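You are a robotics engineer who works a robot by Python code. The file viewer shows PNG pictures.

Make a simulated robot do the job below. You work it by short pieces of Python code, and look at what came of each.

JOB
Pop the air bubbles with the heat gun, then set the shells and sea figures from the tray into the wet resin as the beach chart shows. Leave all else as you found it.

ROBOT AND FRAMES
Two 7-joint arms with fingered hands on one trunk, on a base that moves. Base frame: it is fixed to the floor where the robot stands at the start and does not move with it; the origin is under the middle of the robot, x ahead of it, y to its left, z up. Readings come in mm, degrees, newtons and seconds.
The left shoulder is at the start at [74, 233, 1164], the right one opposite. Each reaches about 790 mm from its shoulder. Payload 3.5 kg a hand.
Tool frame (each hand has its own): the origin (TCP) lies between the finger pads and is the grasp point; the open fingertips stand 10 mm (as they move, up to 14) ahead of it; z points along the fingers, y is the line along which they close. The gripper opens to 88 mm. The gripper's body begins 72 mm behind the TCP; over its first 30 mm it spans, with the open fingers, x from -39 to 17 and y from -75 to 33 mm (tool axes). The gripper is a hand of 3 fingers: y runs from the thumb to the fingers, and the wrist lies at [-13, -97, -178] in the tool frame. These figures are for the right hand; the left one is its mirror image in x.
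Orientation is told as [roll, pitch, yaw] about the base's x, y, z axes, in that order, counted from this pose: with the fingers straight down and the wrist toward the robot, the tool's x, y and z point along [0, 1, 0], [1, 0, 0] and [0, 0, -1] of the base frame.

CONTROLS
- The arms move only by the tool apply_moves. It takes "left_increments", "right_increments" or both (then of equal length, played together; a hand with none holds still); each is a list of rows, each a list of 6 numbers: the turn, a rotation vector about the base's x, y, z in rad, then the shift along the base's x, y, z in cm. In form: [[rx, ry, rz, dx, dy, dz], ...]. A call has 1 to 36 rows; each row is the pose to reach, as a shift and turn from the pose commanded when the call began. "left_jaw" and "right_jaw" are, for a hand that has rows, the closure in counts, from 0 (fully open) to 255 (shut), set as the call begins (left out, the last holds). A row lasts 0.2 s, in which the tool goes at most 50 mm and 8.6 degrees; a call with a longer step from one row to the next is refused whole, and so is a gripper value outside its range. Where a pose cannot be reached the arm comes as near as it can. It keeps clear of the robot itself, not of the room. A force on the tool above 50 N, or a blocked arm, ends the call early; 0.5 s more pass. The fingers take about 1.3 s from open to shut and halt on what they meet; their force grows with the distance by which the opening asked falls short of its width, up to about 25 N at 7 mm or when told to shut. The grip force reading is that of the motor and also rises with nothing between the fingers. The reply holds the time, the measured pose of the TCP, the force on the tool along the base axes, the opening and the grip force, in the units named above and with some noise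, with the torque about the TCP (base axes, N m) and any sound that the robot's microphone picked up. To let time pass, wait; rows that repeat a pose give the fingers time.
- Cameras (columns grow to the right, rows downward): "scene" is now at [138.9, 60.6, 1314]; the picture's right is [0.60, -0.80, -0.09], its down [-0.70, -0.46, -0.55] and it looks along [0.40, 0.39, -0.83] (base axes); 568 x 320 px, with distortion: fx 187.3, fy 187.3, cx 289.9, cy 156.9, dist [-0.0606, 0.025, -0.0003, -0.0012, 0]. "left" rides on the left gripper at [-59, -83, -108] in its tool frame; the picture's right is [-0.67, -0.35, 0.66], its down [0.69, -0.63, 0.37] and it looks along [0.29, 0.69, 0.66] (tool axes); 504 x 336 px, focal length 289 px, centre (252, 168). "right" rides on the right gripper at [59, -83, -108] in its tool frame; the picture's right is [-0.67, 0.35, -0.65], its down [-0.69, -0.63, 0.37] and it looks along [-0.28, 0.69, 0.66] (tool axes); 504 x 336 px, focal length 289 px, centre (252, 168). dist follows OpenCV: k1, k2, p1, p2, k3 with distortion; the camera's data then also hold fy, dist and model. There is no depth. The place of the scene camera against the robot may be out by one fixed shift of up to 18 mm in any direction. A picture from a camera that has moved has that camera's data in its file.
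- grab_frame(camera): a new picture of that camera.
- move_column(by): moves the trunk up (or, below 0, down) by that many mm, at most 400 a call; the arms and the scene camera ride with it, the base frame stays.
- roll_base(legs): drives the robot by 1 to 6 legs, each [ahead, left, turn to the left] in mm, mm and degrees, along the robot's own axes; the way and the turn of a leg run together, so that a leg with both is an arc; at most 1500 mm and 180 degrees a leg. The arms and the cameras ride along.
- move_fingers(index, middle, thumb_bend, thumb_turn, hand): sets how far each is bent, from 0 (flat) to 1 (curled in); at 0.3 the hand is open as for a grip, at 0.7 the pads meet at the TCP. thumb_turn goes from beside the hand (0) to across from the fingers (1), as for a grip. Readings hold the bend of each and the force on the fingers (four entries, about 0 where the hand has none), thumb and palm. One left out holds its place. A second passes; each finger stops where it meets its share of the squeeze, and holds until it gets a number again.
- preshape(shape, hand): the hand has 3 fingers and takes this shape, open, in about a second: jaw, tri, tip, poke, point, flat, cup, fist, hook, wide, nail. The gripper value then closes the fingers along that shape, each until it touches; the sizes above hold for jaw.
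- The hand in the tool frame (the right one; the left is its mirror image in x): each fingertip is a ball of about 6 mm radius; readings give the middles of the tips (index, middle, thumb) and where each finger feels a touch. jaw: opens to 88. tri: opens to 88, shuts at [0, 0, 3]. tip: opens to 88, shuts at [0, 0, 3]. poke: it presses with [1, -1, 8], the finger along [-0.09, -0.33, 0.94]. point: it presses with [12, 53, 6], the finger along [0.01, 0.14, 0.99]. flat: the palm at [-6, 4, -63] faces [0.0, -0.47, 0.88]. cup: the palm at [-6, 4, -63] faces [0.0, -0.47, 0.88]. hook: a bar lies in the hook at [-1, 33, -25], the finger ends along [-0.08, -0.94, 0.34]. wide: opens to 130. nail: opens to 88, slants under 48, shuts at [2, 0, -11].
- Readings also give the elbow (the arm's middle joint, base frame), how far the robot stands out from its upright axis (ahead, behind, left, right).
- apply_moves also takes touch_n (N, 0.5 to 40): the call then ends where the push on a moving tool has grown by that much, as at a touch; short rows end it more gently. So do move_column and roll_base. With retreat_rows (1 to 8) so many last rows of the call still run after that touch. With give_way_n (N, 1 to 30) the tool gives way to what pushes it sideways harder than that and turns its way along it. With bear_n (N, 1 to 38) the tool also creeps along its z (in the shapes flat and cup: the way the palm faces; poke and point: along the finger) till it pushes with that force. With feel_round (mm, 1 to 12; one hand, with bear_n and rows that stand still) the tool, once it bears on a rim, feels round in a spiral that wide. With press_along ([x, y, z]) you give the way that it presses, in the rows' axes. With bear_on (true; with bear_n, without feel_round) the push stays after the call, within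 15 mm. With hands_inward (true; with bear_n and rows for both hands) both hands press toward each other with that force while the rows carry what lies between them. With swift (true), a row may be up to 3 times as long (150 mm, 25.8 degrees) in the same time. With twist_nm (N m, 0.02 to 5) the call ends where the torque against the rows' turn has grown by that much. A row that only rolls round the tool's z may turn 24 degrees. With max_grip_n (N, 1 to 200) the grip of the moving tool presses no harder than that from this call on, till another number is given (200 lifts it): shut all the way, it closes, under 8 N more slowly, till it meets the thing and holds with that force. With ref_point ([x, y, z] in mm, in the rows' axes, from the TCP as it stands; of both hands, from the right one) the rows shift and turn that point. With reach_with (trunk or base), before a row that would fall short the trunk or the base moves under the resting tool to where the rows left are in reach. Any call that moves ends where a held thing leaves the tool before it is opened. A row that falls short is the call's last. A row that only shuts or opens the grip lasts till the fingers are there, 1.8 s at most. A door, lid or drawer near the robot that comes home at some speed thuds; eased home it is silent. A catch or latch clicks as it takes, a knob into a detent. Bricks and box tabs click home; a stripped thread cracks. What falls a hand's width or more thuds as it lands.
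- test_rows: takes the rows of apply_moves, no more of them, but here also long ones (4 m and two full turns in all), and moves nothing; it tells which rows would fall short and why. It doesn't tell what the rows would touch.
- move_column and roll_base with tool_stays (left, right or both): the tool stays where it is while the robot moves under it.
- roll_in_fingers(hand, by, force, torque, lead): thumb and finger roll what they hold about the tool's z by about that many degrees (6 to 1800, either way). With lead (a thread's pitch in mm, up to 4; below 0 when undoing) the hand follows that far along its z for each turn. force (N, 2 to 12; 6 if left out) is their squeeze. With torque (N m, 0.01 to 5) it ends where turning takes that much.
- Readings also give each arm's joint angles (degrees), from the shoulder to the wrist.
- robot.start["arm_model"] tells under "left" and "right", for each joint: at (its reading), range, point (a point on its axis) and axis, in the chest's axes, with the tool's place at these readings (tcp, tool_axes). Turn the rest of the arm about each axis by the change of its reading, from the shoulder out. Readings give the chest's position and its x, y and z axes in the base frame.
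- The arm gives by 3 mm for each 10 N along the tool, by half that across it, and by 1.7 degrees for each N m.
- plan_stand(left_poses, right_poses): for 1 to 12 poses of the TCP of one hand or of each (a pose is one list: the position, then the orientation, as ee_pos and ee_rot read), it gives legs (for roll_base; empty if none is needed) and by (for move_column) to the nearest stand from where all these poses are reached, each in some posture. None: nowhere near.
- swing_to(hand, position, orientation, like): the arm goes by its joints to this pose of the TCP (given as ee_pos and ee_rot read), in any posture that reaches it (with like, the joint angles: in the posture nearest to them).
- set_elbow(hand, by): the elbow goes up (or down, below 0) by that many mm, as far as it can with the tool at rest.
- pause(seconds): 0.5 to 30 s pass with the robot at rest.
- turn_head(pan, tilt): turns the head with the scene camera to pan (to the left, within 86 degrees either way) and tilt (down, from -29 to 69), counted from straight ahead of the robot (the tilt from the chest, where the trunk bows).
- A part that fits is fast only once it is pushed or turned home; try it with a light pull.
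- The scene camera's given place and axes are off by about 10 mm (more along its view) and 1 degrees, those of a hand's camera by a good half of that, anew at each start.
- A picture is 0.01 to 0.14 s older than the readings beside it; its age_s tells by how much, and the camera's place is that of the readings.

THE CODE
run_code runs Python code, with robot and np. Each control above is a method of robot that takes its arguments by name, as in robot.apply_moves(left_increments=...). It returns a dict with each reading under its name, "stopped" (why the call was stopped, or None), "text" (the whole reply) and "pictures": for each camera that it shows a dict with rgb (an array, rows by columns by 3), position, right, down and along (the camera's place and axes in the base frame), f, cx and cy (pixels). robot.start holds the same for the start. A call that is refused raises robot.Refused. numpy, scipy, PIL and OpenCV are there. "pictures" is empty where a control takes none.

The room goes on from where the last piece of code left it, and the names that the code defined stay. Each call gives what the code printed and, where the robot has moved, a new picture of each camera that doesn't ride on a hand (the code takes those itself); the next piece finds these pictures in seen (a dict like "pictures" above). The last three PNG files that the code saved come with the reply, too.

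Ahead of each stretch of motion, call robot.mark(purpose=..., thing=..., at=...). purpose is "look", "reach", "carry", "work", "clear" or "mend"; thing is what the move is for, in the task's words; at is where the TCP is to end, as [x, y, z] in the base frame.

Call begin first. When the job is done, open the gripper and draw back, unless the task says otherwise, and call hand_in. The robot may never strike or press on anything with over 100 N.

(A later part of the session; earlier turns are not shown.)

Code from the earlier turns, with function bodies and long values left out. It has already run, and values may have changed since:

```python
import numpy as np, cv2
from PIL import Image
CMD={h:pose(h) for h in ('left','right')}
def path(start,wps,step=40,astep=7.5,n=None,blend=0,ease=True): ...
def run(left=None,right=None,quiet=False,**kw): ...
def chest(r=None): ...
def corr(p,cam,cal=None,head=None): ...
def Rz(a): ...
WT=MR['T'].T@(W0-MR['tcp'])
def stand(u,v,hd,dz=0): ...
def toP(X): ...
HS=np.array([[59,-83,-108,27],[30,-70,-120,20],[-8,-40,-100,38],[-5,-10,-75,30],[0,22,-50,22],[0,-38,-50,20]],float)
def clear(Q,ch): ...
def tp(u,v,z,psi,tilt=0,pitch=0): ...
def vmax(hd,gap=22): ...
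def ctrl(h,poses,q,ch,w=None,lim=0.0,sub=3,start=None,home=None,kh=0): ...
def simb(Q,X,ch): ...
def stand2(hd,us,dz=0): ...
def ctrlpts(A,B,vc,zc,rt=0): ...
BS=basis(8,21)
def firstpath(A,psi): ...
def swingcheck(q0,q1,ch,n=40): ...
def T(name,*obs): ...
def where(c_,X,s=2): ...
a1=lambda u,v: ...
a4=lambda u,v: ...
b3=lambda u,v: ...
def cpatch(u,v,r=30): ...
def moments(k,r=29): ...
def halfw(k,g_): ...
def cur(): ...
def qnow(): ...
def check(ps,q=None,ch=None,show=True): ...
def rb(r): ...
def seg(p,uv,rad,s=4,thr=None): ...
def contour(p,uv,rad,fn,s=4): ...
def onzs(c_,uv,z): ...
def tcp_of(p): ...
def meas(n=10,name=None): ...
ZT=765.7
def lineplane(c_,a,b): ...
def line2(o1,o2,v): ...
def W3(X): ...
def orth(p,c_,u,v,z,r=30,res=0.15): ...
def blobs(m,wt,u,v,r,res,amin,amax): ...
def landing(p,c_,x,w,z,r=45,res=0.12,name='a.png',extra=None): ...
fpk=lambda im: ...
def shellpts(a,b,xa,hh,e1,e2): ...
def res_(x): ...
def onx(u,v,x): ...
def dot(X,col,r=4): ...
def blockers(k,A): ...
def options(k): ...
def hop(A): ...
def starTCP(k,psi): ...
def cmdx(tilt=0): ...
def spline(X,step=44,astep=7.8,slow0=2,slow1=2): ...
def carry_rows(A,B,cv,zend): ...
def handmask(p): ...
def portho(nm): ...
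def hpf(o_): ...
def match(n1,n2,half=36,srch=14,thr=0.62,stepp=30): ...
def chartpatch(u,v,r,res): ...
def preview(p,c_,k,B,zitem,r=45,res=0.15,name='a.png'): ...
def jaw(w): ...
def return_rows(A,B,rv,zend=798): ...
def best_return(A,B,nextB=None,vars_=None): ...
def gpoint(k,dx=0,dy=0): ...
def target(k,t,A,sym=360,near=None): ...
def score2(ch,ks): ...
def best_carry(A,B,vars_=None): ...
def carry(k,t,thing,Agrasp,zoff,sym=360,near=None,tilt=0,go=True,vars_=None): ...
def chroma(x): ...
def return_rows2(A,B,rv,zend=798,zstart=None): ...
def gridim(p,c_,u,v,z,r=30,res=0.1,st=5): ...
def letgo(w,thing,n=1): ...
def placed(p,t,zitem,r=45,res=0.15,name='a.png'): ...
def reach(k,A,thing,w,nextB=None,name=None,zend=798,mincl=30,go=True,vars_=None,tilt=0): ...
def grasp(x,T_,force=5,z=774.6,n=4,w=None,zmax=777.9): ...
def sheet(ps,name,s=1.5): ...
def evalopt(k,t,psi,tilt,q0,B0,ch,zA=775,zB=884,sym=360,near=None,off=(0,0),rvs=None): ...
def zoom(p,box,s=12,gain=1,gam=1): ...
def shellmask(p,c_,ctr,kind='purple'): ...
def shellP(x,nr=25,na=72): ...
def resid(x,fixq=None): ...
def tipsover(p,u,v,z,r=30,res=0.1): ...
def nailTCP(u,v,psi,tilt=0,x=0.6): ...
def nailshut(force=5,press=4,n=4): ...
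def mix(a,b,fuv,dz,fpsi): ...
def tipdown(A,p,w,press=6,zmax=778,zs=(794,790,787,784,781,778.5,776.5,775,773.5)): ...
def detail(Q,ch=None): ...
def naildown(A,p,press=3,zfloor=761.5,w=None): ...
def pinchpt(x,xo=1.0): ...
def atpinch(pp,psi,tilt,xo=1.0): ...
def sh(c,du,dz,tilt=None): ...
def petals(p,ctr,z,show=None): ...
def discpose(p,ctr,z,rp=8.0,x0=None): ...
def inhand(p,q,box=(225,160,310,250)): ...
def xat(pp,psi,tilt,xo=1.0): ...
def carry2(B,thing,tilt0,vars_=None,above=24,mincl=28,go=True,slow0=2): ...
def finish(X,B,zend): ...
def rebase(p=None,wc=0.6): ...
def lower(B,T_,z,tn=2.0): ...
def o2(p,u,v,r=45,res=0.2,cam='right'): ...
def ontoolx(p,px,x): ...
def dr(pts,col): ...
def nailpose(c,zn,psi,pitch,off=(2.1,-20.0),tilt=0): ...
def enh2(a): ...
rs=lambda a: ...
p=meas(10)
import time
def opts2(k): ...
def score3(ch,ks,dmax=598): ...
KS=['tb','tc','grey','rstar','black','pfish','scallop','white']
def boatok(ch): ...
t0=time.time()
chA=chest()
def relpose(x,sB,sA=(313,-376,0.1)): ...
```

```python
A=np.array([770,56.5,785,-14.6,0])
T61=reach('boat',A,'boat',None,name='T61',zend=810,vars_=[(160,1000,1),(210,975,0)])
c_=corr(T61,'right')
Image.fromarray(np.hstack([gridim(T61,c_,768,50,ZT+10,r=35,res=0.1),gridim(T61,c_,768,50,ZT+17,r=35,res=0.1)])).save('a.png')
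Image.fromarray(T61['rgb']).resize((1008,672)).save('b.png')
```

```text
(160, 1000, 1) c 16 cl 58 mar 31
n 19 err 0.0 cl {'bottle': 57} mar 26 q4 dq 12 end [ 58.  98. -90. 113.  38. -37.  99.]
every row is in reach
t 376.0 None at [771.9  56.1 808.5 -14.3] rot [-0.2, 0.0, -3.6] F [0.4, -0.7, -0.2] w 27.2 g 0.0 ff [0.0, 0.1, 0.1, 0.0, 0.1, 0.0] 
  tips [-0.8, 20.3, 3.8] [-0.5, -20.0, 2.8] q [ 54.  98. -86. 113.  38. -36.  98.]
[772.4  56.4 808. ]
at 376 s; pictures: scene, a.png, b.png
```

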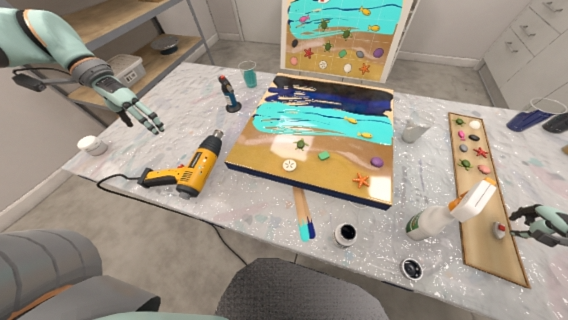

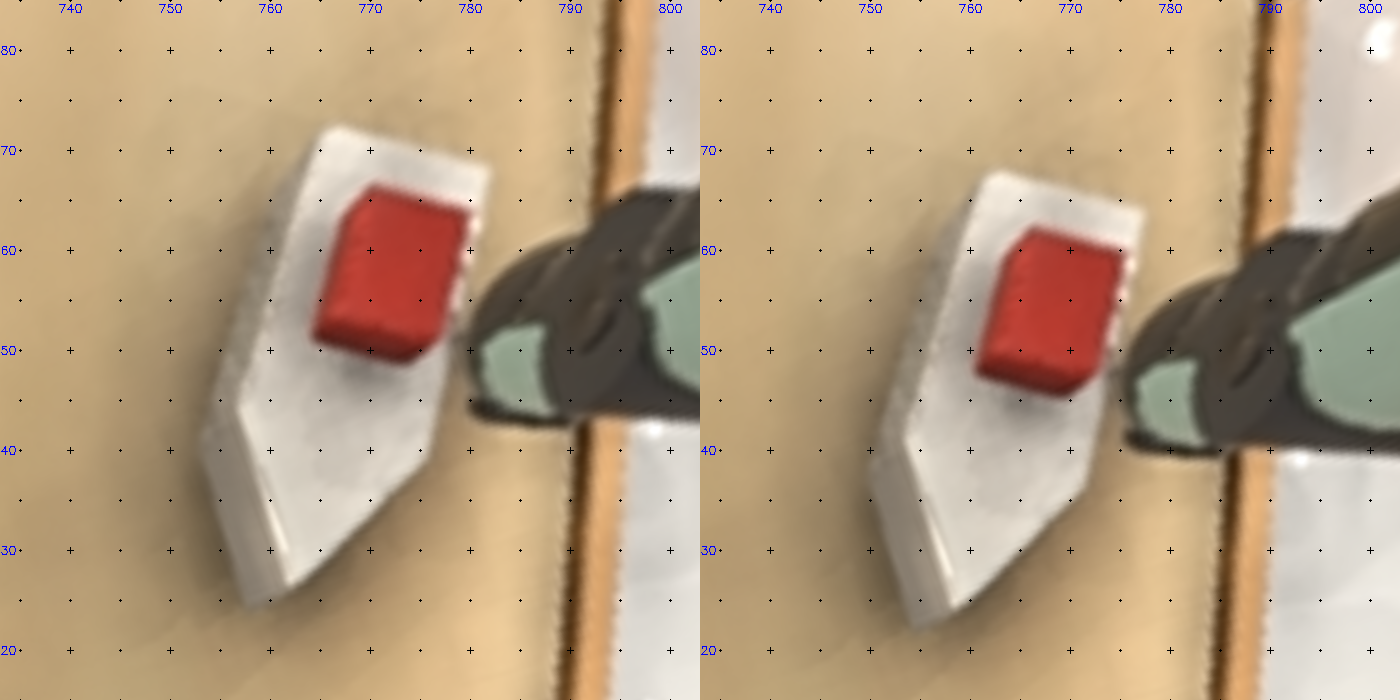

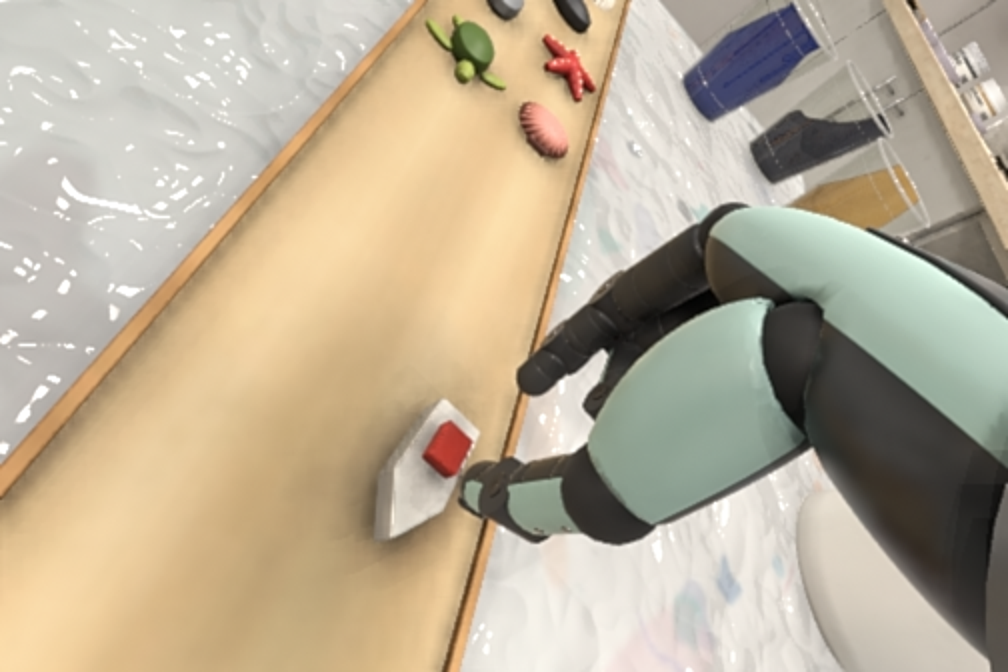

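```python
ims=[]
for nm,pp in (('p',p),('T61',T61)):
    c_=corr(pp,'right'); print(nm,toP(c_['position']).round(1))
    ims.append(np.hstack([gridim(pp,c_,768,50,ZT+z_,r=30,res=0.1) for z_ in (8,13)]))
Image.fromarray(np.vstack(ims)).save('a.png')
```

```text
p [719.6 -99.9 910.9]
T61 [689.7 -18.6 917.6]
at 376 s; pictures: a.png
```

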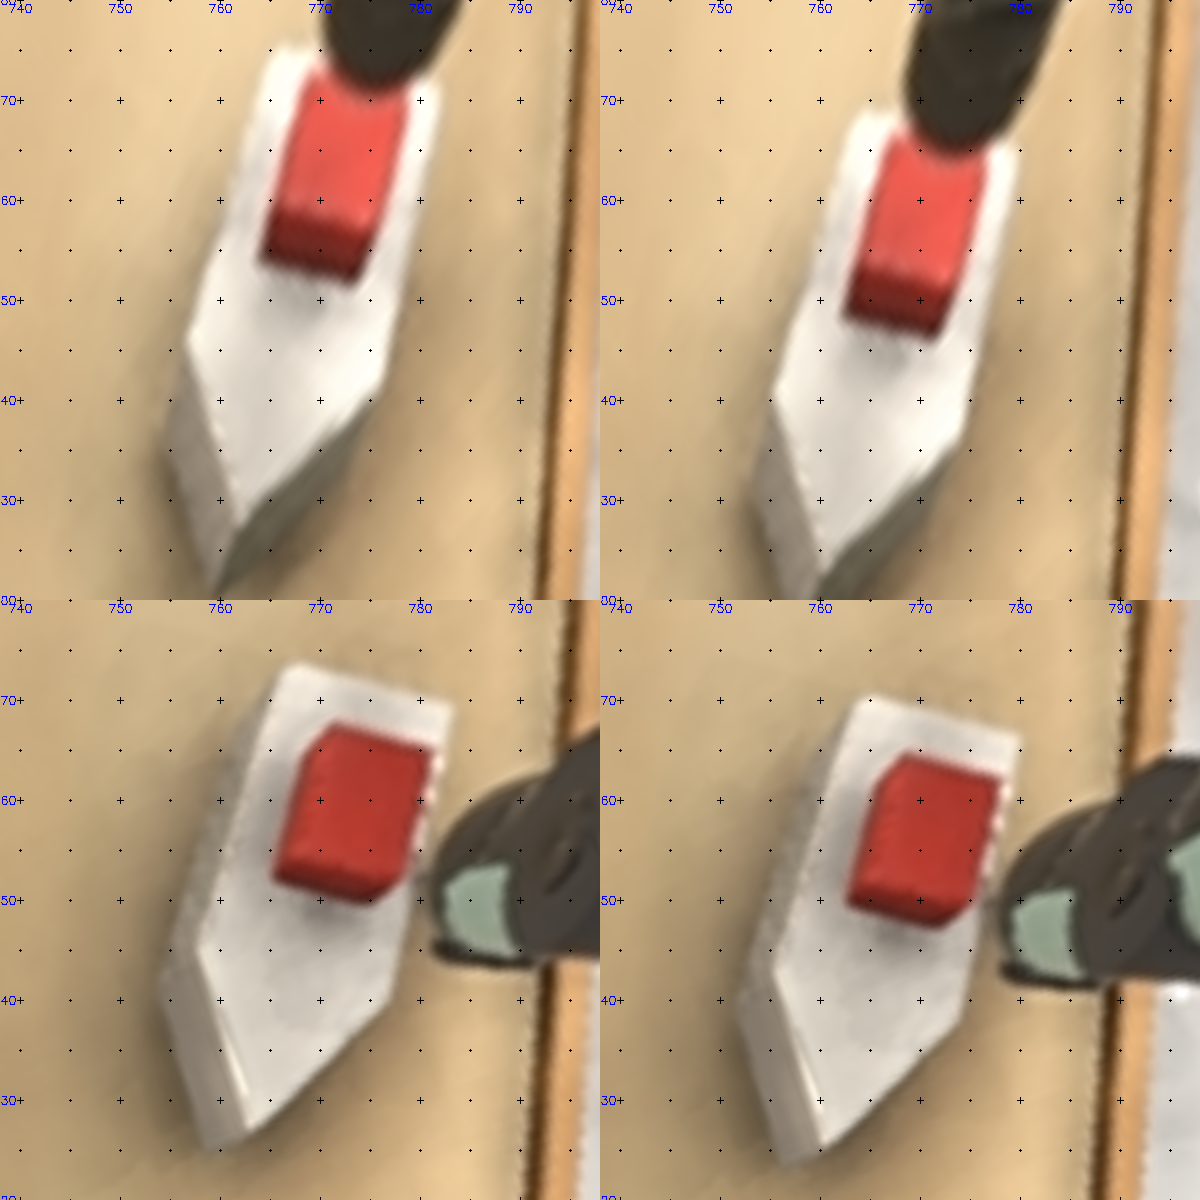

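```python
rebase(T61); c0=cmdx(0); print(c0)
Ab=np.array([769.8,55.8,783,-14.5,0]); PB=-2.6
zs=(805,800,796,792.5,789.5,787,785,783.5,782,780.8)
ps=[tp(*(np.r_[c0[:2]+(Ab[:2]-c0[:2])*min(1,(i+1)/3),z,Ab[3],0]),PB*min(1,(i+1)/3)) for i,z in enumerate(zs)]
r=run(right=ps,touch_n=2.0,right_jaw=jaw(21.5),quiet=True); rb(r)
p=meas(8); print(toP(p['tcp'][0]).round(1))
Image.fromarray(tipsover(p,769,54,ZT+12)).save('a.png'); Image.fromarray(p['rgb'][120:300,160:360]).resize((1000,900),Image.BICUBIC).save('b.png')
```

```text
[772.23753889  56.24673419 808.18959958 -14.6          0.        ]
resync right
t 378.3 stopped in row 9 (right hand): the force on the tool changed by as much as was asked; the commanded pose now lies on the row's line, as far along as the tool got at [768.3  56.  787.7 -14.4] rot [0.0, -2.4, -3.7] F [-0.2, 0.9, 1.0] w 21.1 g 0.0 ff [0.0, 0.0, 0.1, 0.0, 1.0, 0.0] 
  tips [-0.4, 16.7, 3.0] [0.7, -16.3, 3.2] q [ 54.  96. -89. 113.  26. -37. 110.]
  >> right_touch: [-, -, [3.4, -20.1, 10.2]]
[768.   54.7 787.1]
[array([772.6,  70.8,  19.1]), array([763.3,  39.2,  17.5])]
at 378 s; pictures: scene, a.png, b.png
```

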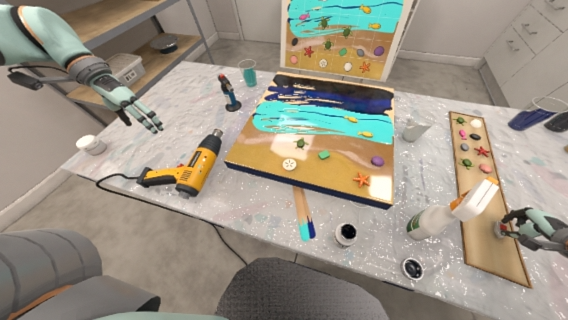

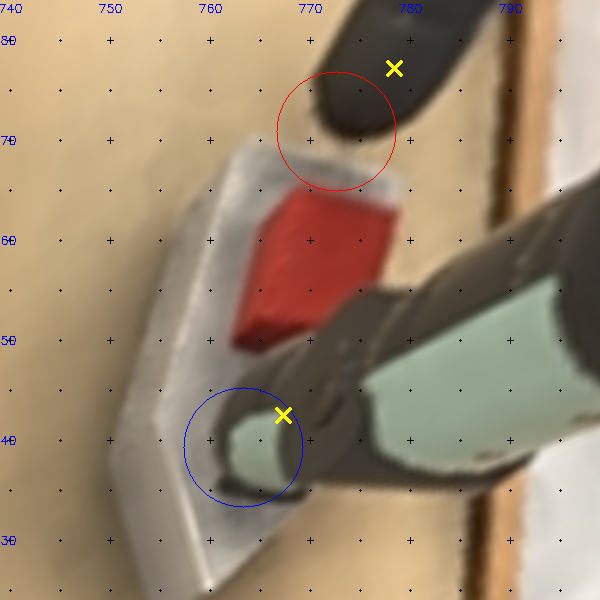

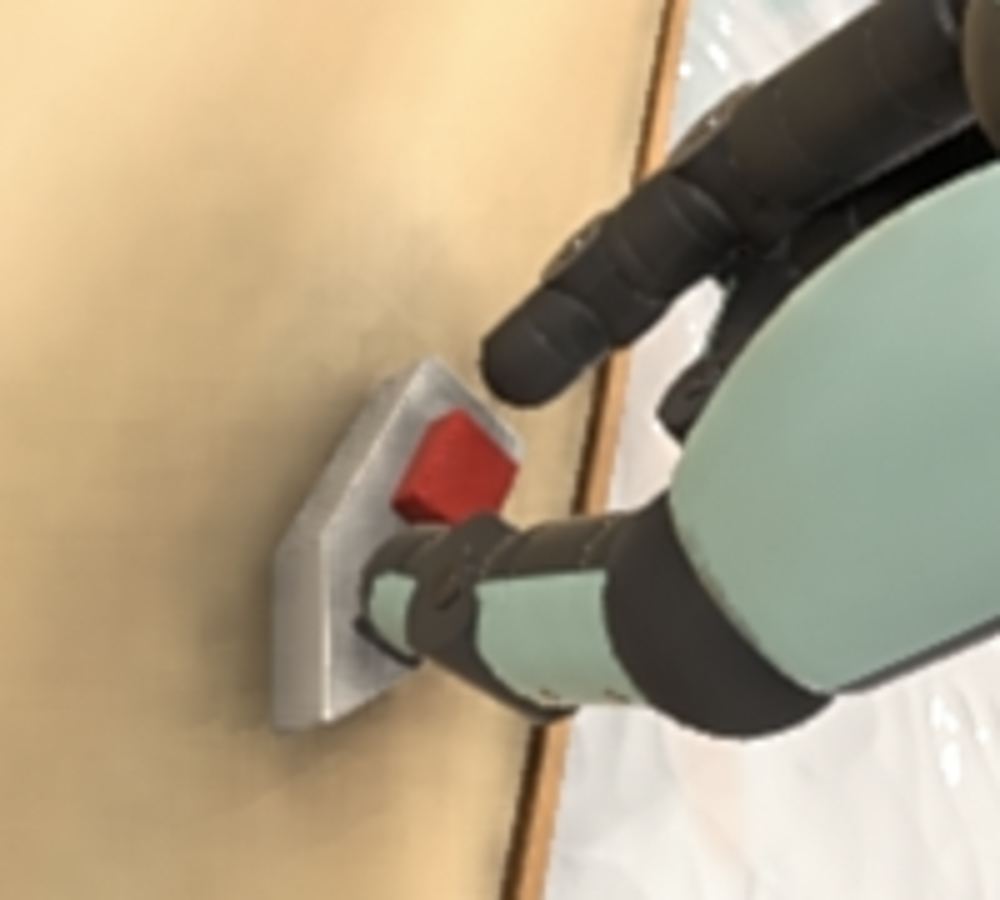

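```python
rebase(p); c0=cmdx(0); print(c0)
x=c0.copy(); x[0]+=1.4; x[1]-=0.3; x[3]=-14.5
r=run(right=[tp(*x,0.5)],quiet=True); rb(r)
r=run(right=[CMD['right']]*2,bear_n=3,press_along=[0,0,-1],quiet=True); rb(r)
G=nailshut(force=4,press=3); G['x']=np.r_[0.5*(toP(G['tcp'][0])+cur()[:3]),cur()[3],0]; print(G['x'])
Image.fromarray(tipsover(G,769,54,ZT+14)).save('a.png'); Image.fromarray(G['rgb'][120:300,160:360]).resize((1000,900),Image.BICUBIC).save('b.png')
```

```text
[768.12768484  55.21525984 787.32742293 -14.4          0.        ]
t 378.9 None at [770.3  54.9 787.4 -14.5] rot [-0.1, 0.3, -3.8] F [-0.5, -0.6, -0.7] w 21.1 g 0.0 ff [0.0, 0.0, 0.0, 0.0, 0.2, 0.0] 
  tips [-0.4, 16.7, 3.0] [0.7, -16.3, 3.2] q [ 56.  96. -91. 112.  33. -36. 103.]
t 379.5 None at [769.9  54.5 787.2 -14.3] rot [-0.1, 0.3, -3.6] F [-0.2, -0.4, 3.0] w 21.1 g 0.1 ff [0.0, 0.0, 0.0, 0.0, 3.2, 0.0] 
  tips [-0.4, 16.7, 3.0] [0.7, -16.3, 3.2] q [ 56.  96. -91. 112.  33. -36. 103.]
  >> right_touch: [-, -, [3.1, -20.1, 10.0]]
t 381.0 None at [770.2  54.1 787.1 -14.5] rot [-0.1, 0.3, -3.8] F [0.2, 0.1, 1.8] w 13.4 g 4.1 ff [3.4, 0.0, 0.1, 0.0, 3.2, 0.0] 
  tips [0.3, 12.3, 3.1] [-0.2, -9.7, 1.2] q [ 56.  96. -91. 112.  32. -36. 103.]
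  >> right_touch: [[0.7, 9.2, 4.3], -, [1.3, -5.4, 3.3]]
['right_mean force: [0.09, -0.09, 2.71]', 'right_bend: [0.64, 0.97, 0.65, 1.0]']
[771.7  52.9 786.1]
[770.96071444  53.49446398 786.61850545 -14.5          0.        ]
[array([774.5,  64.8,  17.3]), array([769.5,  43.4,  19.3])]
at 381 s; pictures: scene, a.png, b.png
```

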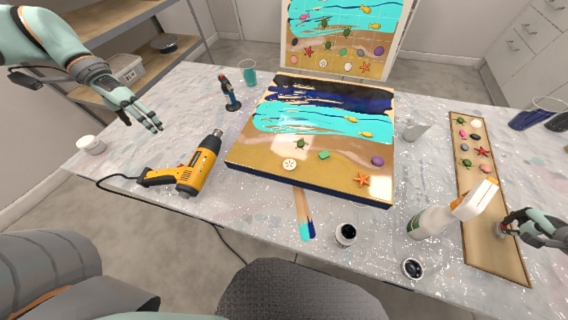

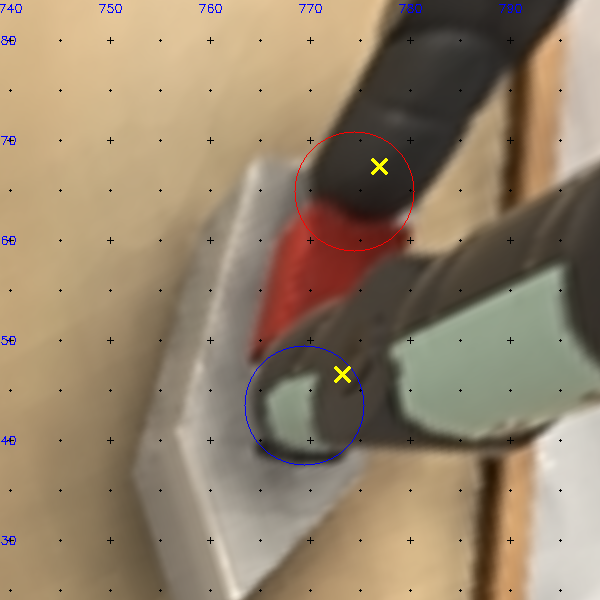

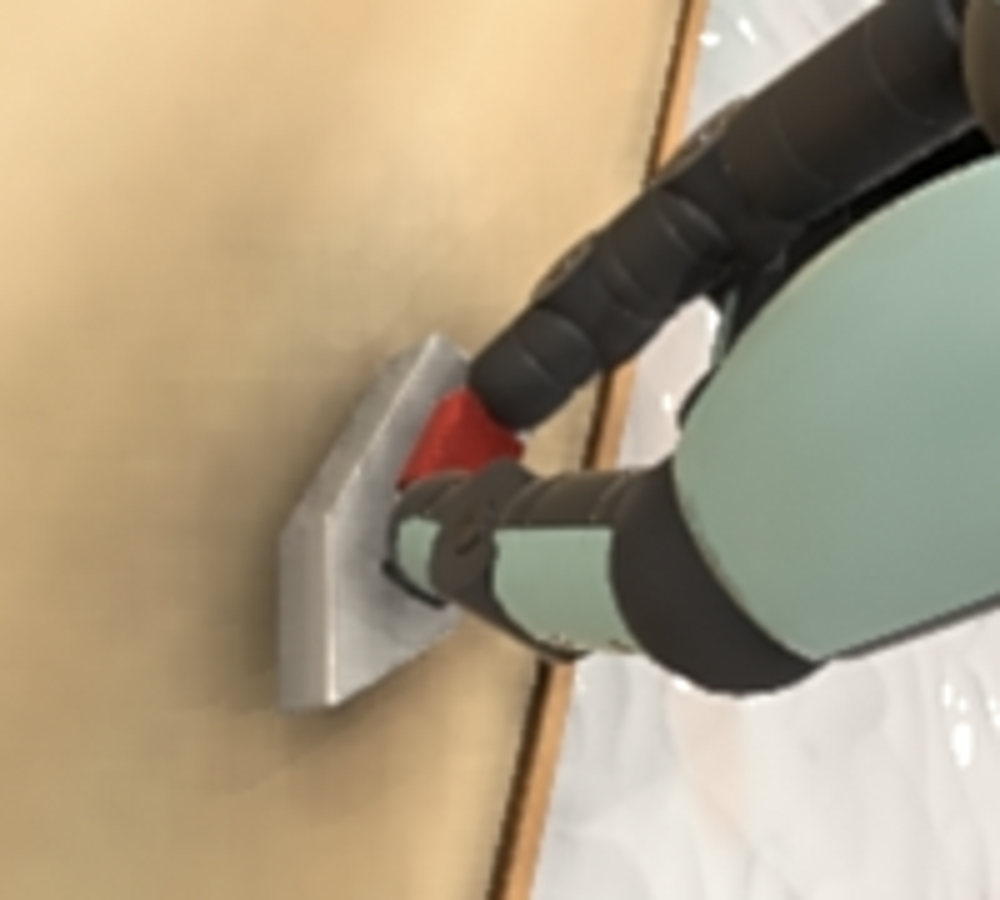

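```python
robot.mark(purpose='work',thing='boat',at=np.round(CMD['right'][0]).tolist())
c0=cmdx(0); x=c0.copy()
r=run(right=[tp(*x,-1),tp(*x,-2.2),tp(*x,-2.2),tp(*x,-2.2)],bear_n=7,press_along=[0,0,-1],quiet=True); rb(r)
G=meas(8); G['x']=np.r_[0.5*(toP(G['tcp'][0])+cur()[:3]),cur()[3],0]; print(G['x'],cmdx(0))
Image.fromarray(tipsover(G,769,54,ZT+14)).save('a.png'); Image.fromarray(G['rgb'][120:300,160:360]).resize((1000,900),Image.BICUBIC).save('b.png')
```

```text
t 382.0 None at [769.9  54.  787.2 -14.3] rot [-0.2, -2.3, -3.6] F [0.3, 0.1, 9.2] w 13.4 g 3.6 ff [3.6, 0.0, 0.0, 0.0, 10.0, 0.0] 
  tips [1.5, 13.2, 2.8] [-0.2, -9.7, 1.2] q [ 53.  96. -89. 112.  26. -37. 110.]
  >> right_touch: [[1.2, 9.1, 4.2], -, [2.1, -10.7, 8.6]]
[769.50446123  53.46043396 787.08573549 -14.3          0.        ] [769.52768484  54.91525984 787.32742293 -14.5          0.        ]
[array([771. ,  66.2,  19. ]), array([766.9,  43.5,  19.7])]
at 382 s; pictures: scene, a.png, b.png
```

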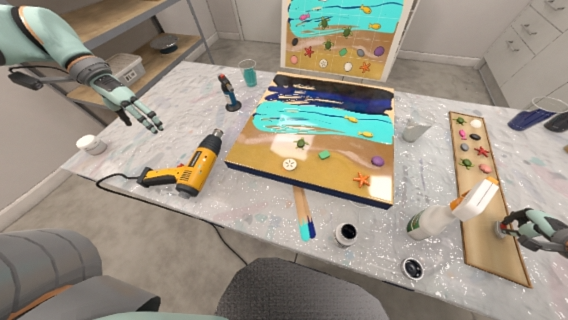

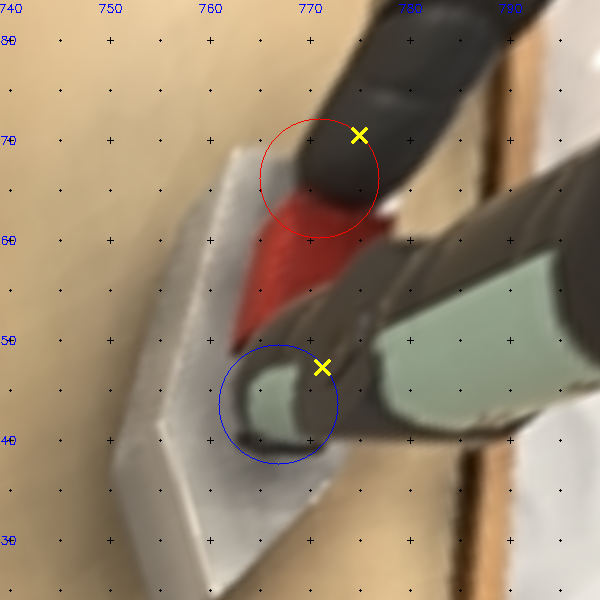

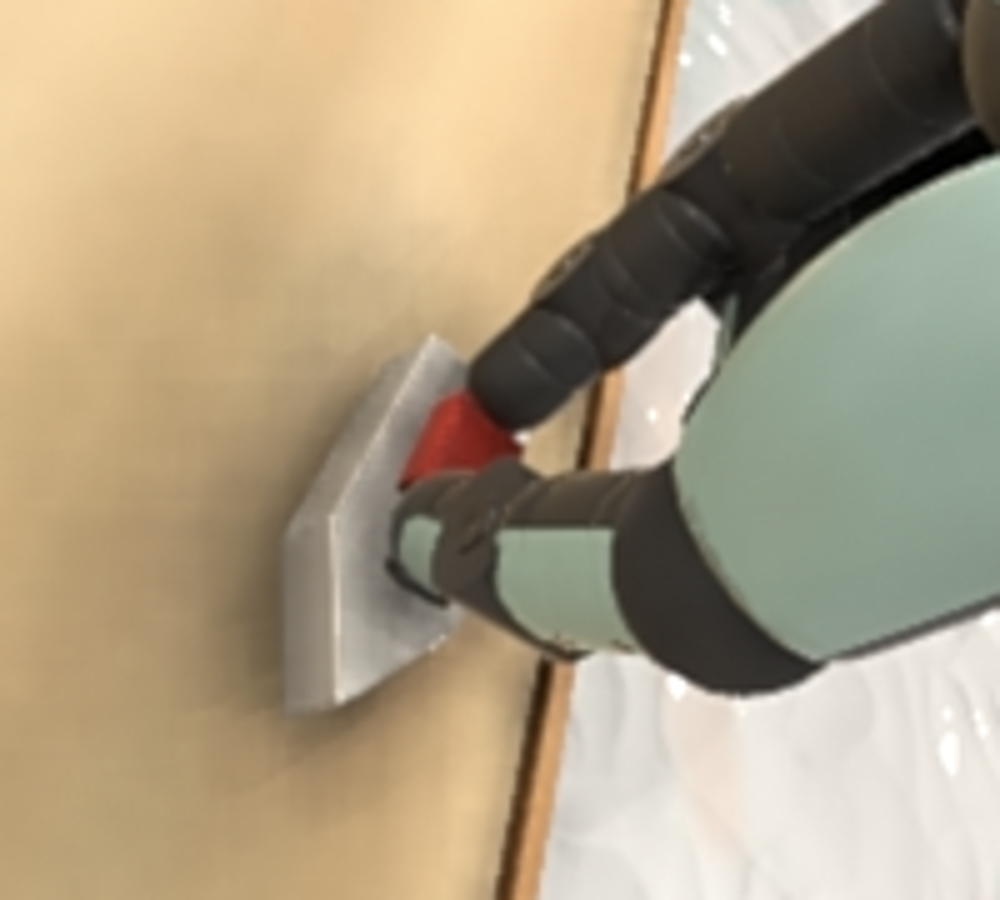

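```python
r=run(right=[tp(*x,0.5),tp(*x,3),tp(*x,3.5)],bear_n=7,press_along=[0,0,-1],quiet=True); rb(r)
G=meas(6); G['x']=np.r_[0.5*(toP(G['tcp'][0])+cur()[:3]),cur()[3],0]; print(G['x'],cmdx(0))
robot.mark(purpose='carry',thing='boat',at=tp(146.5,276,895,91.5)[0].round().tolist())
x1=x.copy(); x1[2]=790; x2=x.copy(); x2[2]=795
r=run(right=[tp(*x1,3.5),tp(*x2,3.5)],quiet=True); rb(r)
H1=meas(6)
Image.fromarray(np.hstack([G['rgb'][120:300,160:360],H1['rgb'][120:300,160:360]])).resize((1600,720),Image.BICUBIC).save('b.png')
```

```text
t 383.0 None at [769.5  55.1 786.6 -14.4] rot [0.1, 2.9, -3.7] F [0.1, 0.2, 8.4] w 13.8 g 3.9 ff [9.1, 0.0, 0.0, 0.0, 3.7, 0.0] 
  tips [0.5, 11.4, 3.2] [-0.2, -9.7, 1.2] q [ 59.  96. -92. 110.  40. -35.  97.]
  >> right_touch: [[2.4, 11.4, 7.7], -, [0.4, -5.5, 4.1]]
[769.24218315  54.24783153 785.95905904 -14.4          0.        ] [769.52768484  54.91525984 787.32742293 -14.5          0.        ]
resync right
t 384.2 stopped in row 2 (right hand): the held thing left the tool; the commanded pose is now the measured one at [772.6  54.  792.8 -14.5] rot [0.1, 3.1, -3.8] F [0.2, -0.3, 0.5] w 0.4 g 0.1 ff [0.5, 0.0, 0.1, 0.0, 0.0, 0.1] 
  tips [0.9, 7.9, 3.3] [-1.2, -6.3, 2.4] q [ 60.  97. -92. 111.  42. -35.  95.]
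  >> right_touch: [[1.1, 6.8, 9.2], -, -]
  >> stopped in row 2 (right hand): the held thing left the tool; the commanded pose is now the measured one
at 384 s; pictures: scene, b.png
```

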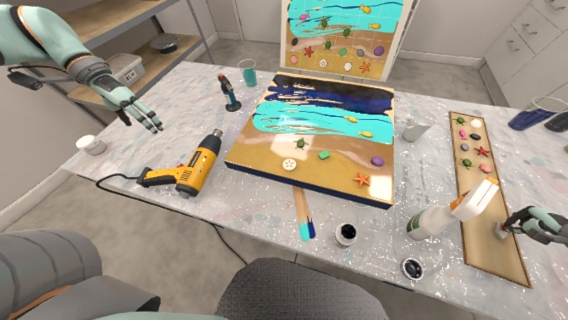

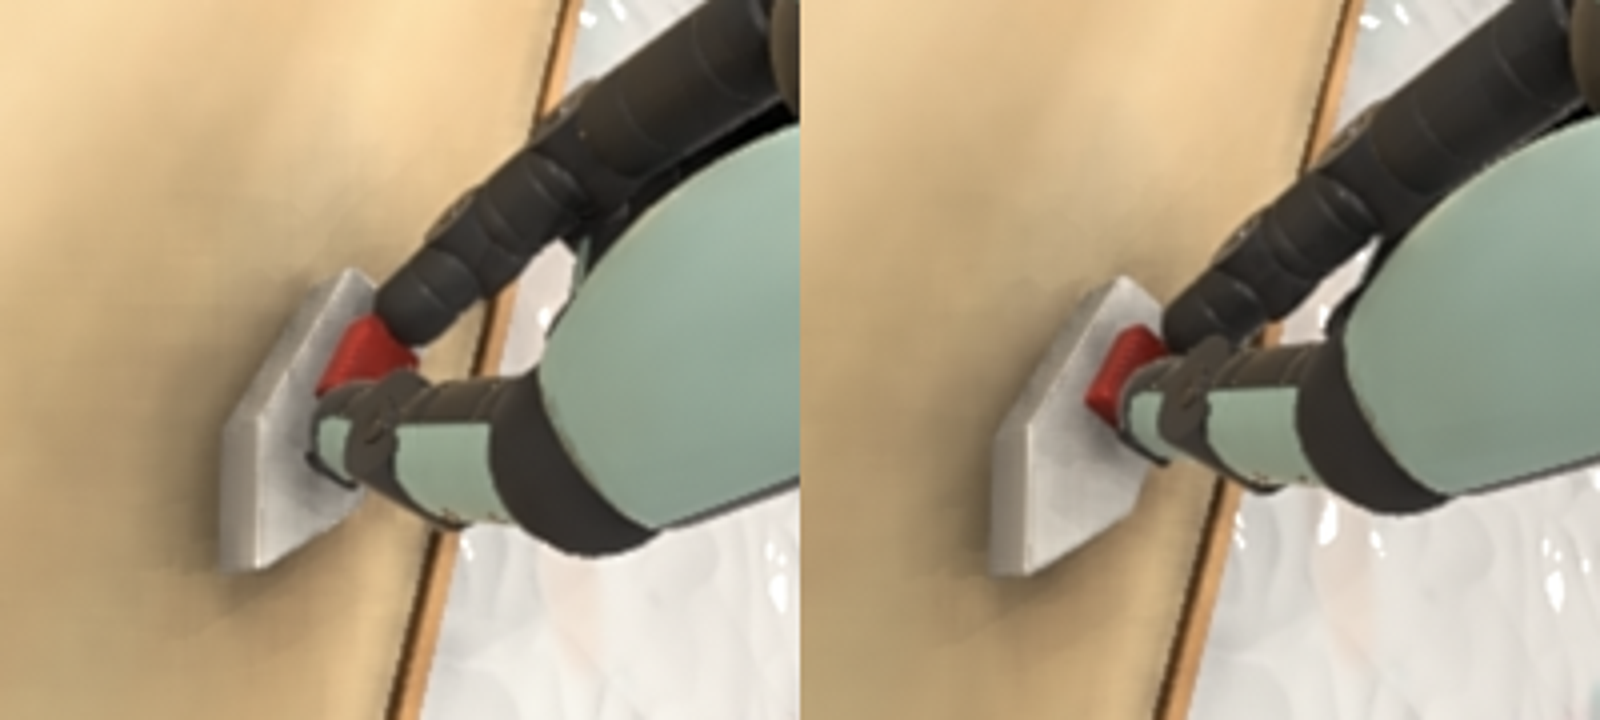

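```python
H1=meas(10); c_=corr(H1,'right'); print(toP(H1['tcp'][0]).round(1),cur().round(1),cmdx(0))
Image.fromarray(np.hstack([gridim(H1,c_,772,48,ZT+10.6,r=35,res=0.1),gridim(H1,c_,772,48,ZT,r=35,res=0.1)])).save('a.png')
ch=chest()
for psi in (-40,-50,-60):
    A=np.array([772,54,775,psi,0]); ps=path(CMD['right'],[tp(*A)]); Q=check(ps); print(psi,detail(Q[-1]))
```

```text
[771.9  55.  790.7] [772.6  54.  792.8 -14.5] [772.55873581  54.00055294 792.8        -14.5          0.        ]
n 5 err 0.0 cl {'bottle': 43} mar 32 q4 dq 10 end [ 56.  90. -89. 112.  45. -62. 130.]
-40 {'bottle': ([43], 13), 'cup': ([261], 13)}
n 6 err 0.0 cl {'bottle': 45} mar 32 q4 dq 10 end [ 58.  87. -89. 112.  52. -71. 139.]
-50 {'bottle': ([47], 13), 'cup': ([244], 13)}
n 8 err 0.0 cl {'bottle': 37} mar 24 q7 dq 9 end [ 59.  85. -88. 110.  59. -80. 148.]
-60 {'bottle': ([37], 9), 'cup': ([227], 13)}
at 384 s; pictures: a.png
```

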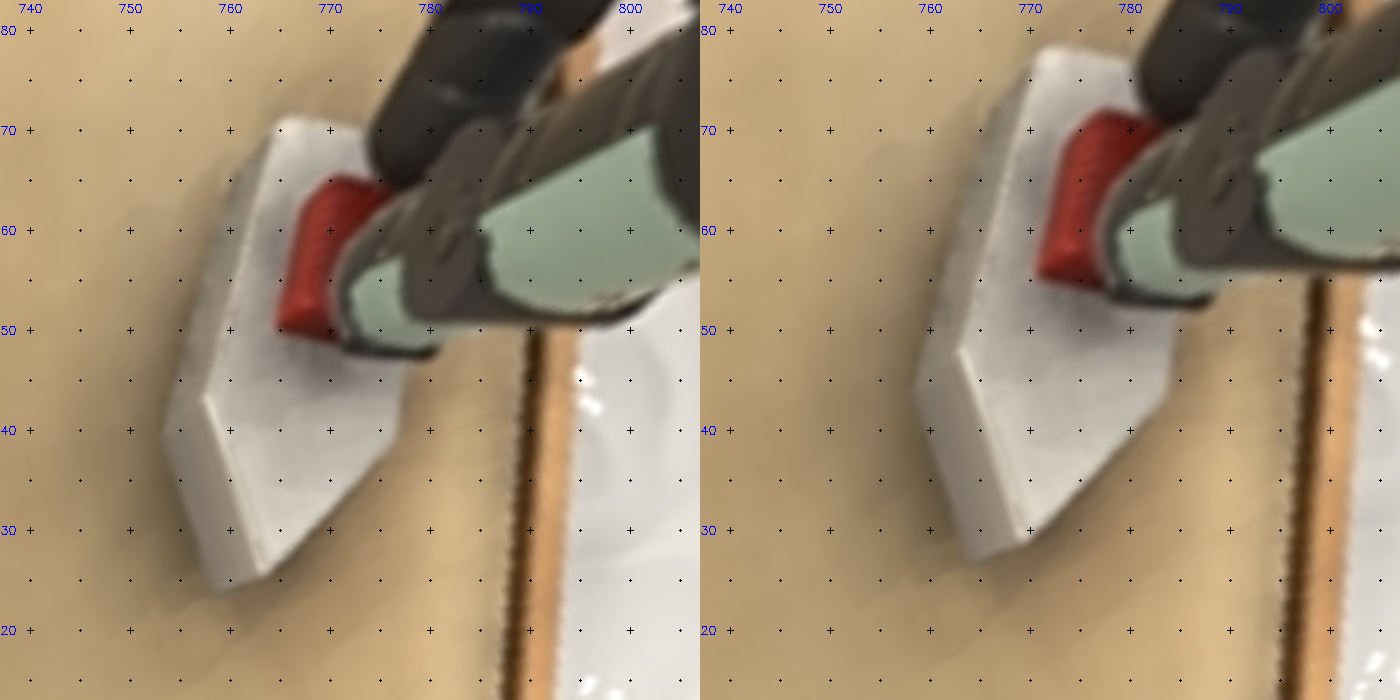

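```python
def pushsim(poly,c0,th0,pathxy,cc=11,mu=0.6,rad=6,n=300):
    c=np.array(c0,float); th=0.; P=np.array(poly,float)-c0
    s=np.r_[0,np.cumsum(np.linalg.norm(np.diff(pathxy,axis=0),axis=1))]; T=np.linspace(0,s[-1],n); X=np.stack([np.interp(T,s,pathxy[:,j]) for j in range(2)],1)
    for i in range(1,n):
        R2=Rz(np.degrees(th))[:2,:2]; W=c+P@R2.T; best=None
        for a,b in zip(W,np.roll(W,-1,0)):
            t=np.clip((X[i]-a)@(b-a)/((b-a)@(b-a)),0,1); q=a+t*(b-a); d=np.linalg.norm(X[i]-q)
            if best is None or d<best[0]: best=(d,q)
        d,q=best
        if d>=rad: continue
        nrm=(q-X[i])/d; tn=np.array([-nrm[1],nrm[0]]); r_=q-c; rp=np.array([-r_[1],r_[0]]); M=np.eye(2)+np.outer(rp,rp)/cc**2
        v=nrm*(rad-d)+tn*((X[i]-X[i-1])@tn); f=np.linalg.solve(M,v)
        if abs(f@tn)>mu*(f@nrm):
            f=nrm+mu*np.sign(f@tn)*tn; f=f*(rad-d)/(nrm@M@f)
        c=c+f; th+=rp@f/cc**2
    W=c+P@Rz(np.degrees(th))[:2,:2].T; return c,th0+np.degrees(th),W
poly=[(764.3,71),(757.3,43),(763.3,25.5),(776.7,39),(781.5,67)]
for pth in ([(751.5,29.5),(764,26),(776,27)],[(751.5,29.5),(765,27),(777,30)],[(751,31),(764,28),(776,29)],[(751,31),(777,27)]):
    print(pth)
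    for dx,dy,cc,mu in ((0,0,11,.6),(0,-2,11,.6),(0,2,11,.6),(0,0,15,.6),(0,0,11,1.),(0,0,15,.3)):
        c,th,W=pushsim(poly,(768.8,52),257,np.array(pth)+[dx,dy],cc,mu); print('   ',c.round(1),round(th),W[:,0].max().round(1),W[2].round(1))
```

```text
[(751.5, 29.5), (764, 26), (776, 27)]
    [772.4  52.7] 296 786.7 [784.7  28.6]
    [771.8  52.5] 292 785.7 [782.6  27.7]
    [773.2  53.1] 299 787.8 [787.   29.8]
    [774.7  52.9] 291 788.5 [784.9  27.8]
    [772.6  52.1] 297 787.0 [785.5  28.3]
    [774.3  53.9] 289 787.9 [783.7  28.5]
[(751.5, 29.5), (765, 27), (777, 30)]
    [773.2  54.1] 301 787.9 [787.8  31.3]
    [772.4  53.6] 298 786.9 [785.5  30. ]
    [774.1  54.7] 305 790.2 [790.2  32.9]
    [775.7  54.5] 295 790.0 [787.6  30.2]
    [773.3  53.7] 302 788.4 [788.4  31.2]
    [775.4  55.2] 293 789.5 [786.7  30.6]
[(751, 31), (764, 28), (776, 29)]
    [773.2  53.2] 299 787.8 [786.9  29.8]
    [772.4  52.7] 296 786.7 [784.6  28.6]
    [774.2  53.7] 303 789.4 [789.4  31.3]
    [775.8  53.3] 293 789.8 [787.   28.6]
    [773.4  52.6] 301 788.1 [787.8  29.7]
    [775.3  54.3] 291 789.1 [785.6  29.3]
[(751, 31), (777, 27)]
    [772.9  53. ] 296 787.2 [785.2  28.9]
    [772.2  52.6] 293 786.2 [783.2  27.9]
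    [773.9  53.5] 299 788.4 [787.3  30.1]
    [775.4  53. ] 291 789.2 [785.7  28. ]
    [773.1  52.4] 297 787.5 [786.   28.6]
    [775.   54.1] 289 788.6 [784.4  28.7]
at 384 s; pictures: none, as the robot has not moved
```

```python
rebase(H1)
def idxpose(u,v,z,psi): 
    y=Rz(psi)[:2,:2]@[0,1.]; return tp(u-6.7*y[0],v-6.7*y[1],z,psi)
robot.mark(purpose='mend',thing='boat',at=idxpose(782,33,778.5,-36)[0].round().tolist())
ps=path(CMD['right'],[idxpose(765,50,796,-20),idxpose(751,30,793,-34),idxpose(750.5,29.5,786,-36)],step=16,blend=8)
check(ps); r=run(right=ps,quiet=True); rb(r)
ps=path(CMD['right'],[idxpose(750.8,29.5,778.6,-36),idxpose(765,27,778.6,-36),idxpose(775,29,778.6,-36),idxpose(782,33,778.6,-36)],step=5,blend=2,ease=False)
r=run(right=ps,touch_n=3,quiet=True); rb(r)
H2=meas(8); c_=corr(H2,'right'); print(toP(H2['tcp'][0]).round(1))
Image.fromarray(tipsover(H2,774,48,ZT+10.6,r=40)).save('a.png')
```

```text
n 5 err 0.0 cl {'bottle': 17} mar 22 q4 dq 12 end [ 55.  93. -89. 122.  41. -65. 133.]
t 385.7 None at [746.8  23.1 788.  -36. ] rot [-0.1, -0.2, -25.3] F [-0.7, 0.1, 0.5] w 0.1 g 3.8 ff [0.0, 0.0, 0.0, 0.0, 0.0, 0.0] 
  tips [1.8, 5.4, 3.6] [-0.3, -3.5, 2.8] q [ 54.  94. -88. 122.  40. -66. 133.]
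t 387.7 None at [777.3  26.7 778.1 -35.9] rot [-0.2, 0.0, -25.2] F [0.9, 0.1, -0.2] w 0.1 g 3.9 ff [0.1, 0.1, 0.0, 0.0, 0.0, 0.0] 
  tips [1.8, 5.4, 3.6] [-0.3, -3.5, 2.8] q [ 52.  95. -88. 117.  38. -58. 129.]
[778.   27.7 777.9]
[array([779.7,  33.1,   8.6]), array([776.2,  24.7,   9.4])]
at 388 s; pictures: scene, a.png
```

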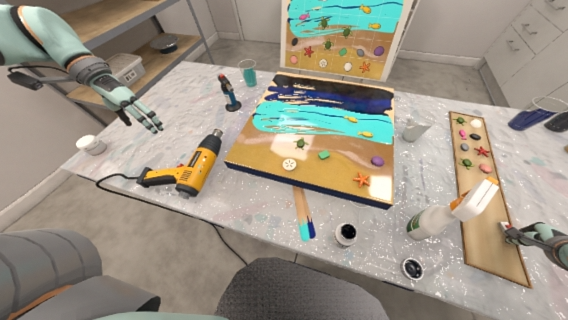

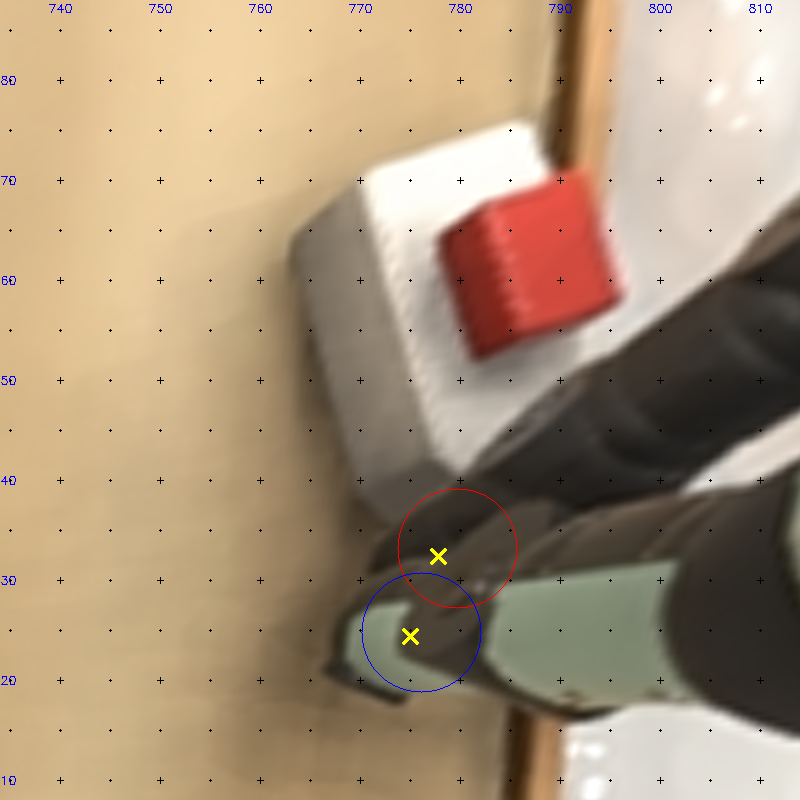

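```python
ch=chest(); print(HS)
for psi in (-55,-62,-68,-75):
  for ti in (0,-8,8):
    A=np.array([783,57,777,psi,ti]); ps=path(CMD['right'],[tp(778,30,797,-40),tp(783,57,797,psi,ti),tp(*A,-3)],blend=5); Q=check(ps,show=False); d=detail(Q); print(psi,ti,min(d['bottle'][0]),d['bottle'][0][-1],d['bottle'][1],Q[-1].round())
```

```text
[[  59.  -83. -108.   27.]
 [  30.  -70. -120.   20.]
 [  -8.  -40. -100.   38.]
 [  -5.  -10.  -75.   30.]
 [   0.   22.  -50.   22.]
 [   0.  -38.  -50.   20.]]
-55 0 48 50 13 [ 56.  86. -86. 111.  53. -77. 144.]
-55 -8 29 29 9 [ 59.  83. -87. 108.  61. -86. 141.]
-55 8 48 59 13 [ 52.  89. -85. 113.  43. -69. 150.]
-62 0 38 38 9 [ 57.  84. -86. 110.  58. -83. 150.]
-62 -8 21 21 9 [ 60.  81. -87. 106.  67. -91. 146.]
-62 8 48 58 13 [ 53.  87. -85. 112.  49. -76. 156.]
-68 0 29 29 9 [ 58.  83. -86. 108.  64. -88. 156.]
-68 -8 15 15 9 [ 61.  79. -87. 104.  72. -95. 151.]
-68 8 47 47 9 [ 54.  86. -85. 111.  54. -81. 161.]
-75 0 20 20 9 [ 59.  81. -86. 106.  70. -93. 161.]
-75 -8 11 11 9 [ 63.  78. -88. 102.  78. -99. 157.]
-75 8 35 35 9 [ 56.  84. -85. 110.  60. -88. 167.]
at 388 s; pictures: none, as the robot has not moved
```

```python
rebase(H2)
robot.mark(purpose='reach',thing='boat',at=tp(783,56,778,-65,8)[0].round().tolist())
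r=run(right=[tp(776,26,783,-37,0),tp(776,28,793,-41,1.5)],quiet=True); rb(r)
ps=path(CMD['right'],[tp(779,40,800,-52,5,-1.5),tp(783,56,799,-65,8,-3)],step=14,blend=5); check(ps)
r=run(right=ps,right_jaw=jaw(30),quiet=True); rb(r)
H3=meas(10); c_=corr(H3,'right'); print(toP(H3['tcp'][0]).round(1))
Image.fromarray(np.hstack([tipsover(H3,783,53,ZT+10.6,r=35),gridim(H3,c_,783,53,ZT+3.5,r=35,res=0.1)])).save('a.png')
```

```text
t 388.7 None at [776.   26.7 794.6 -40.8] rot [1.4, -0.1, -30.1] F [0.2, -0.1, 0.0] w 0.1 g 4.4 ff [0.0, 0.0, 0.0, 0.0, 0.1, 0.0] 
  tips [1.8, 5.4, 3.6] [-0.3, -3.5, 2.8] q [ 53.  97. -86. 120.  42. -61. 132.]
n 5 err 0.0 cl {'bottle': 49} mar 15 q7 dq 6 end [ 55.  89. -83. 115.  54. -80. 157.]
t 390.2 None at [783.5  56.1 799.8 -65.1] rot [7.9, -3.1, -54.4] F [0.2, 0.3, 0.0] w 26.6 g 0.0 ff [0.0, 0.0, 0.0, 0.1, 0.1, 0.1] 
  tips [-0.2, 20.0, 3.8] [-0.1, -21.2, 2.4] q [ 56.  90. -84. 116.  54. -80. 157.]
[783.2  54.9 799.8]
[array([801.4,  63.7,  31.4]), array([764. ,  46.3,  30.6])]
at 390 s; pictures: scene, a.png
```

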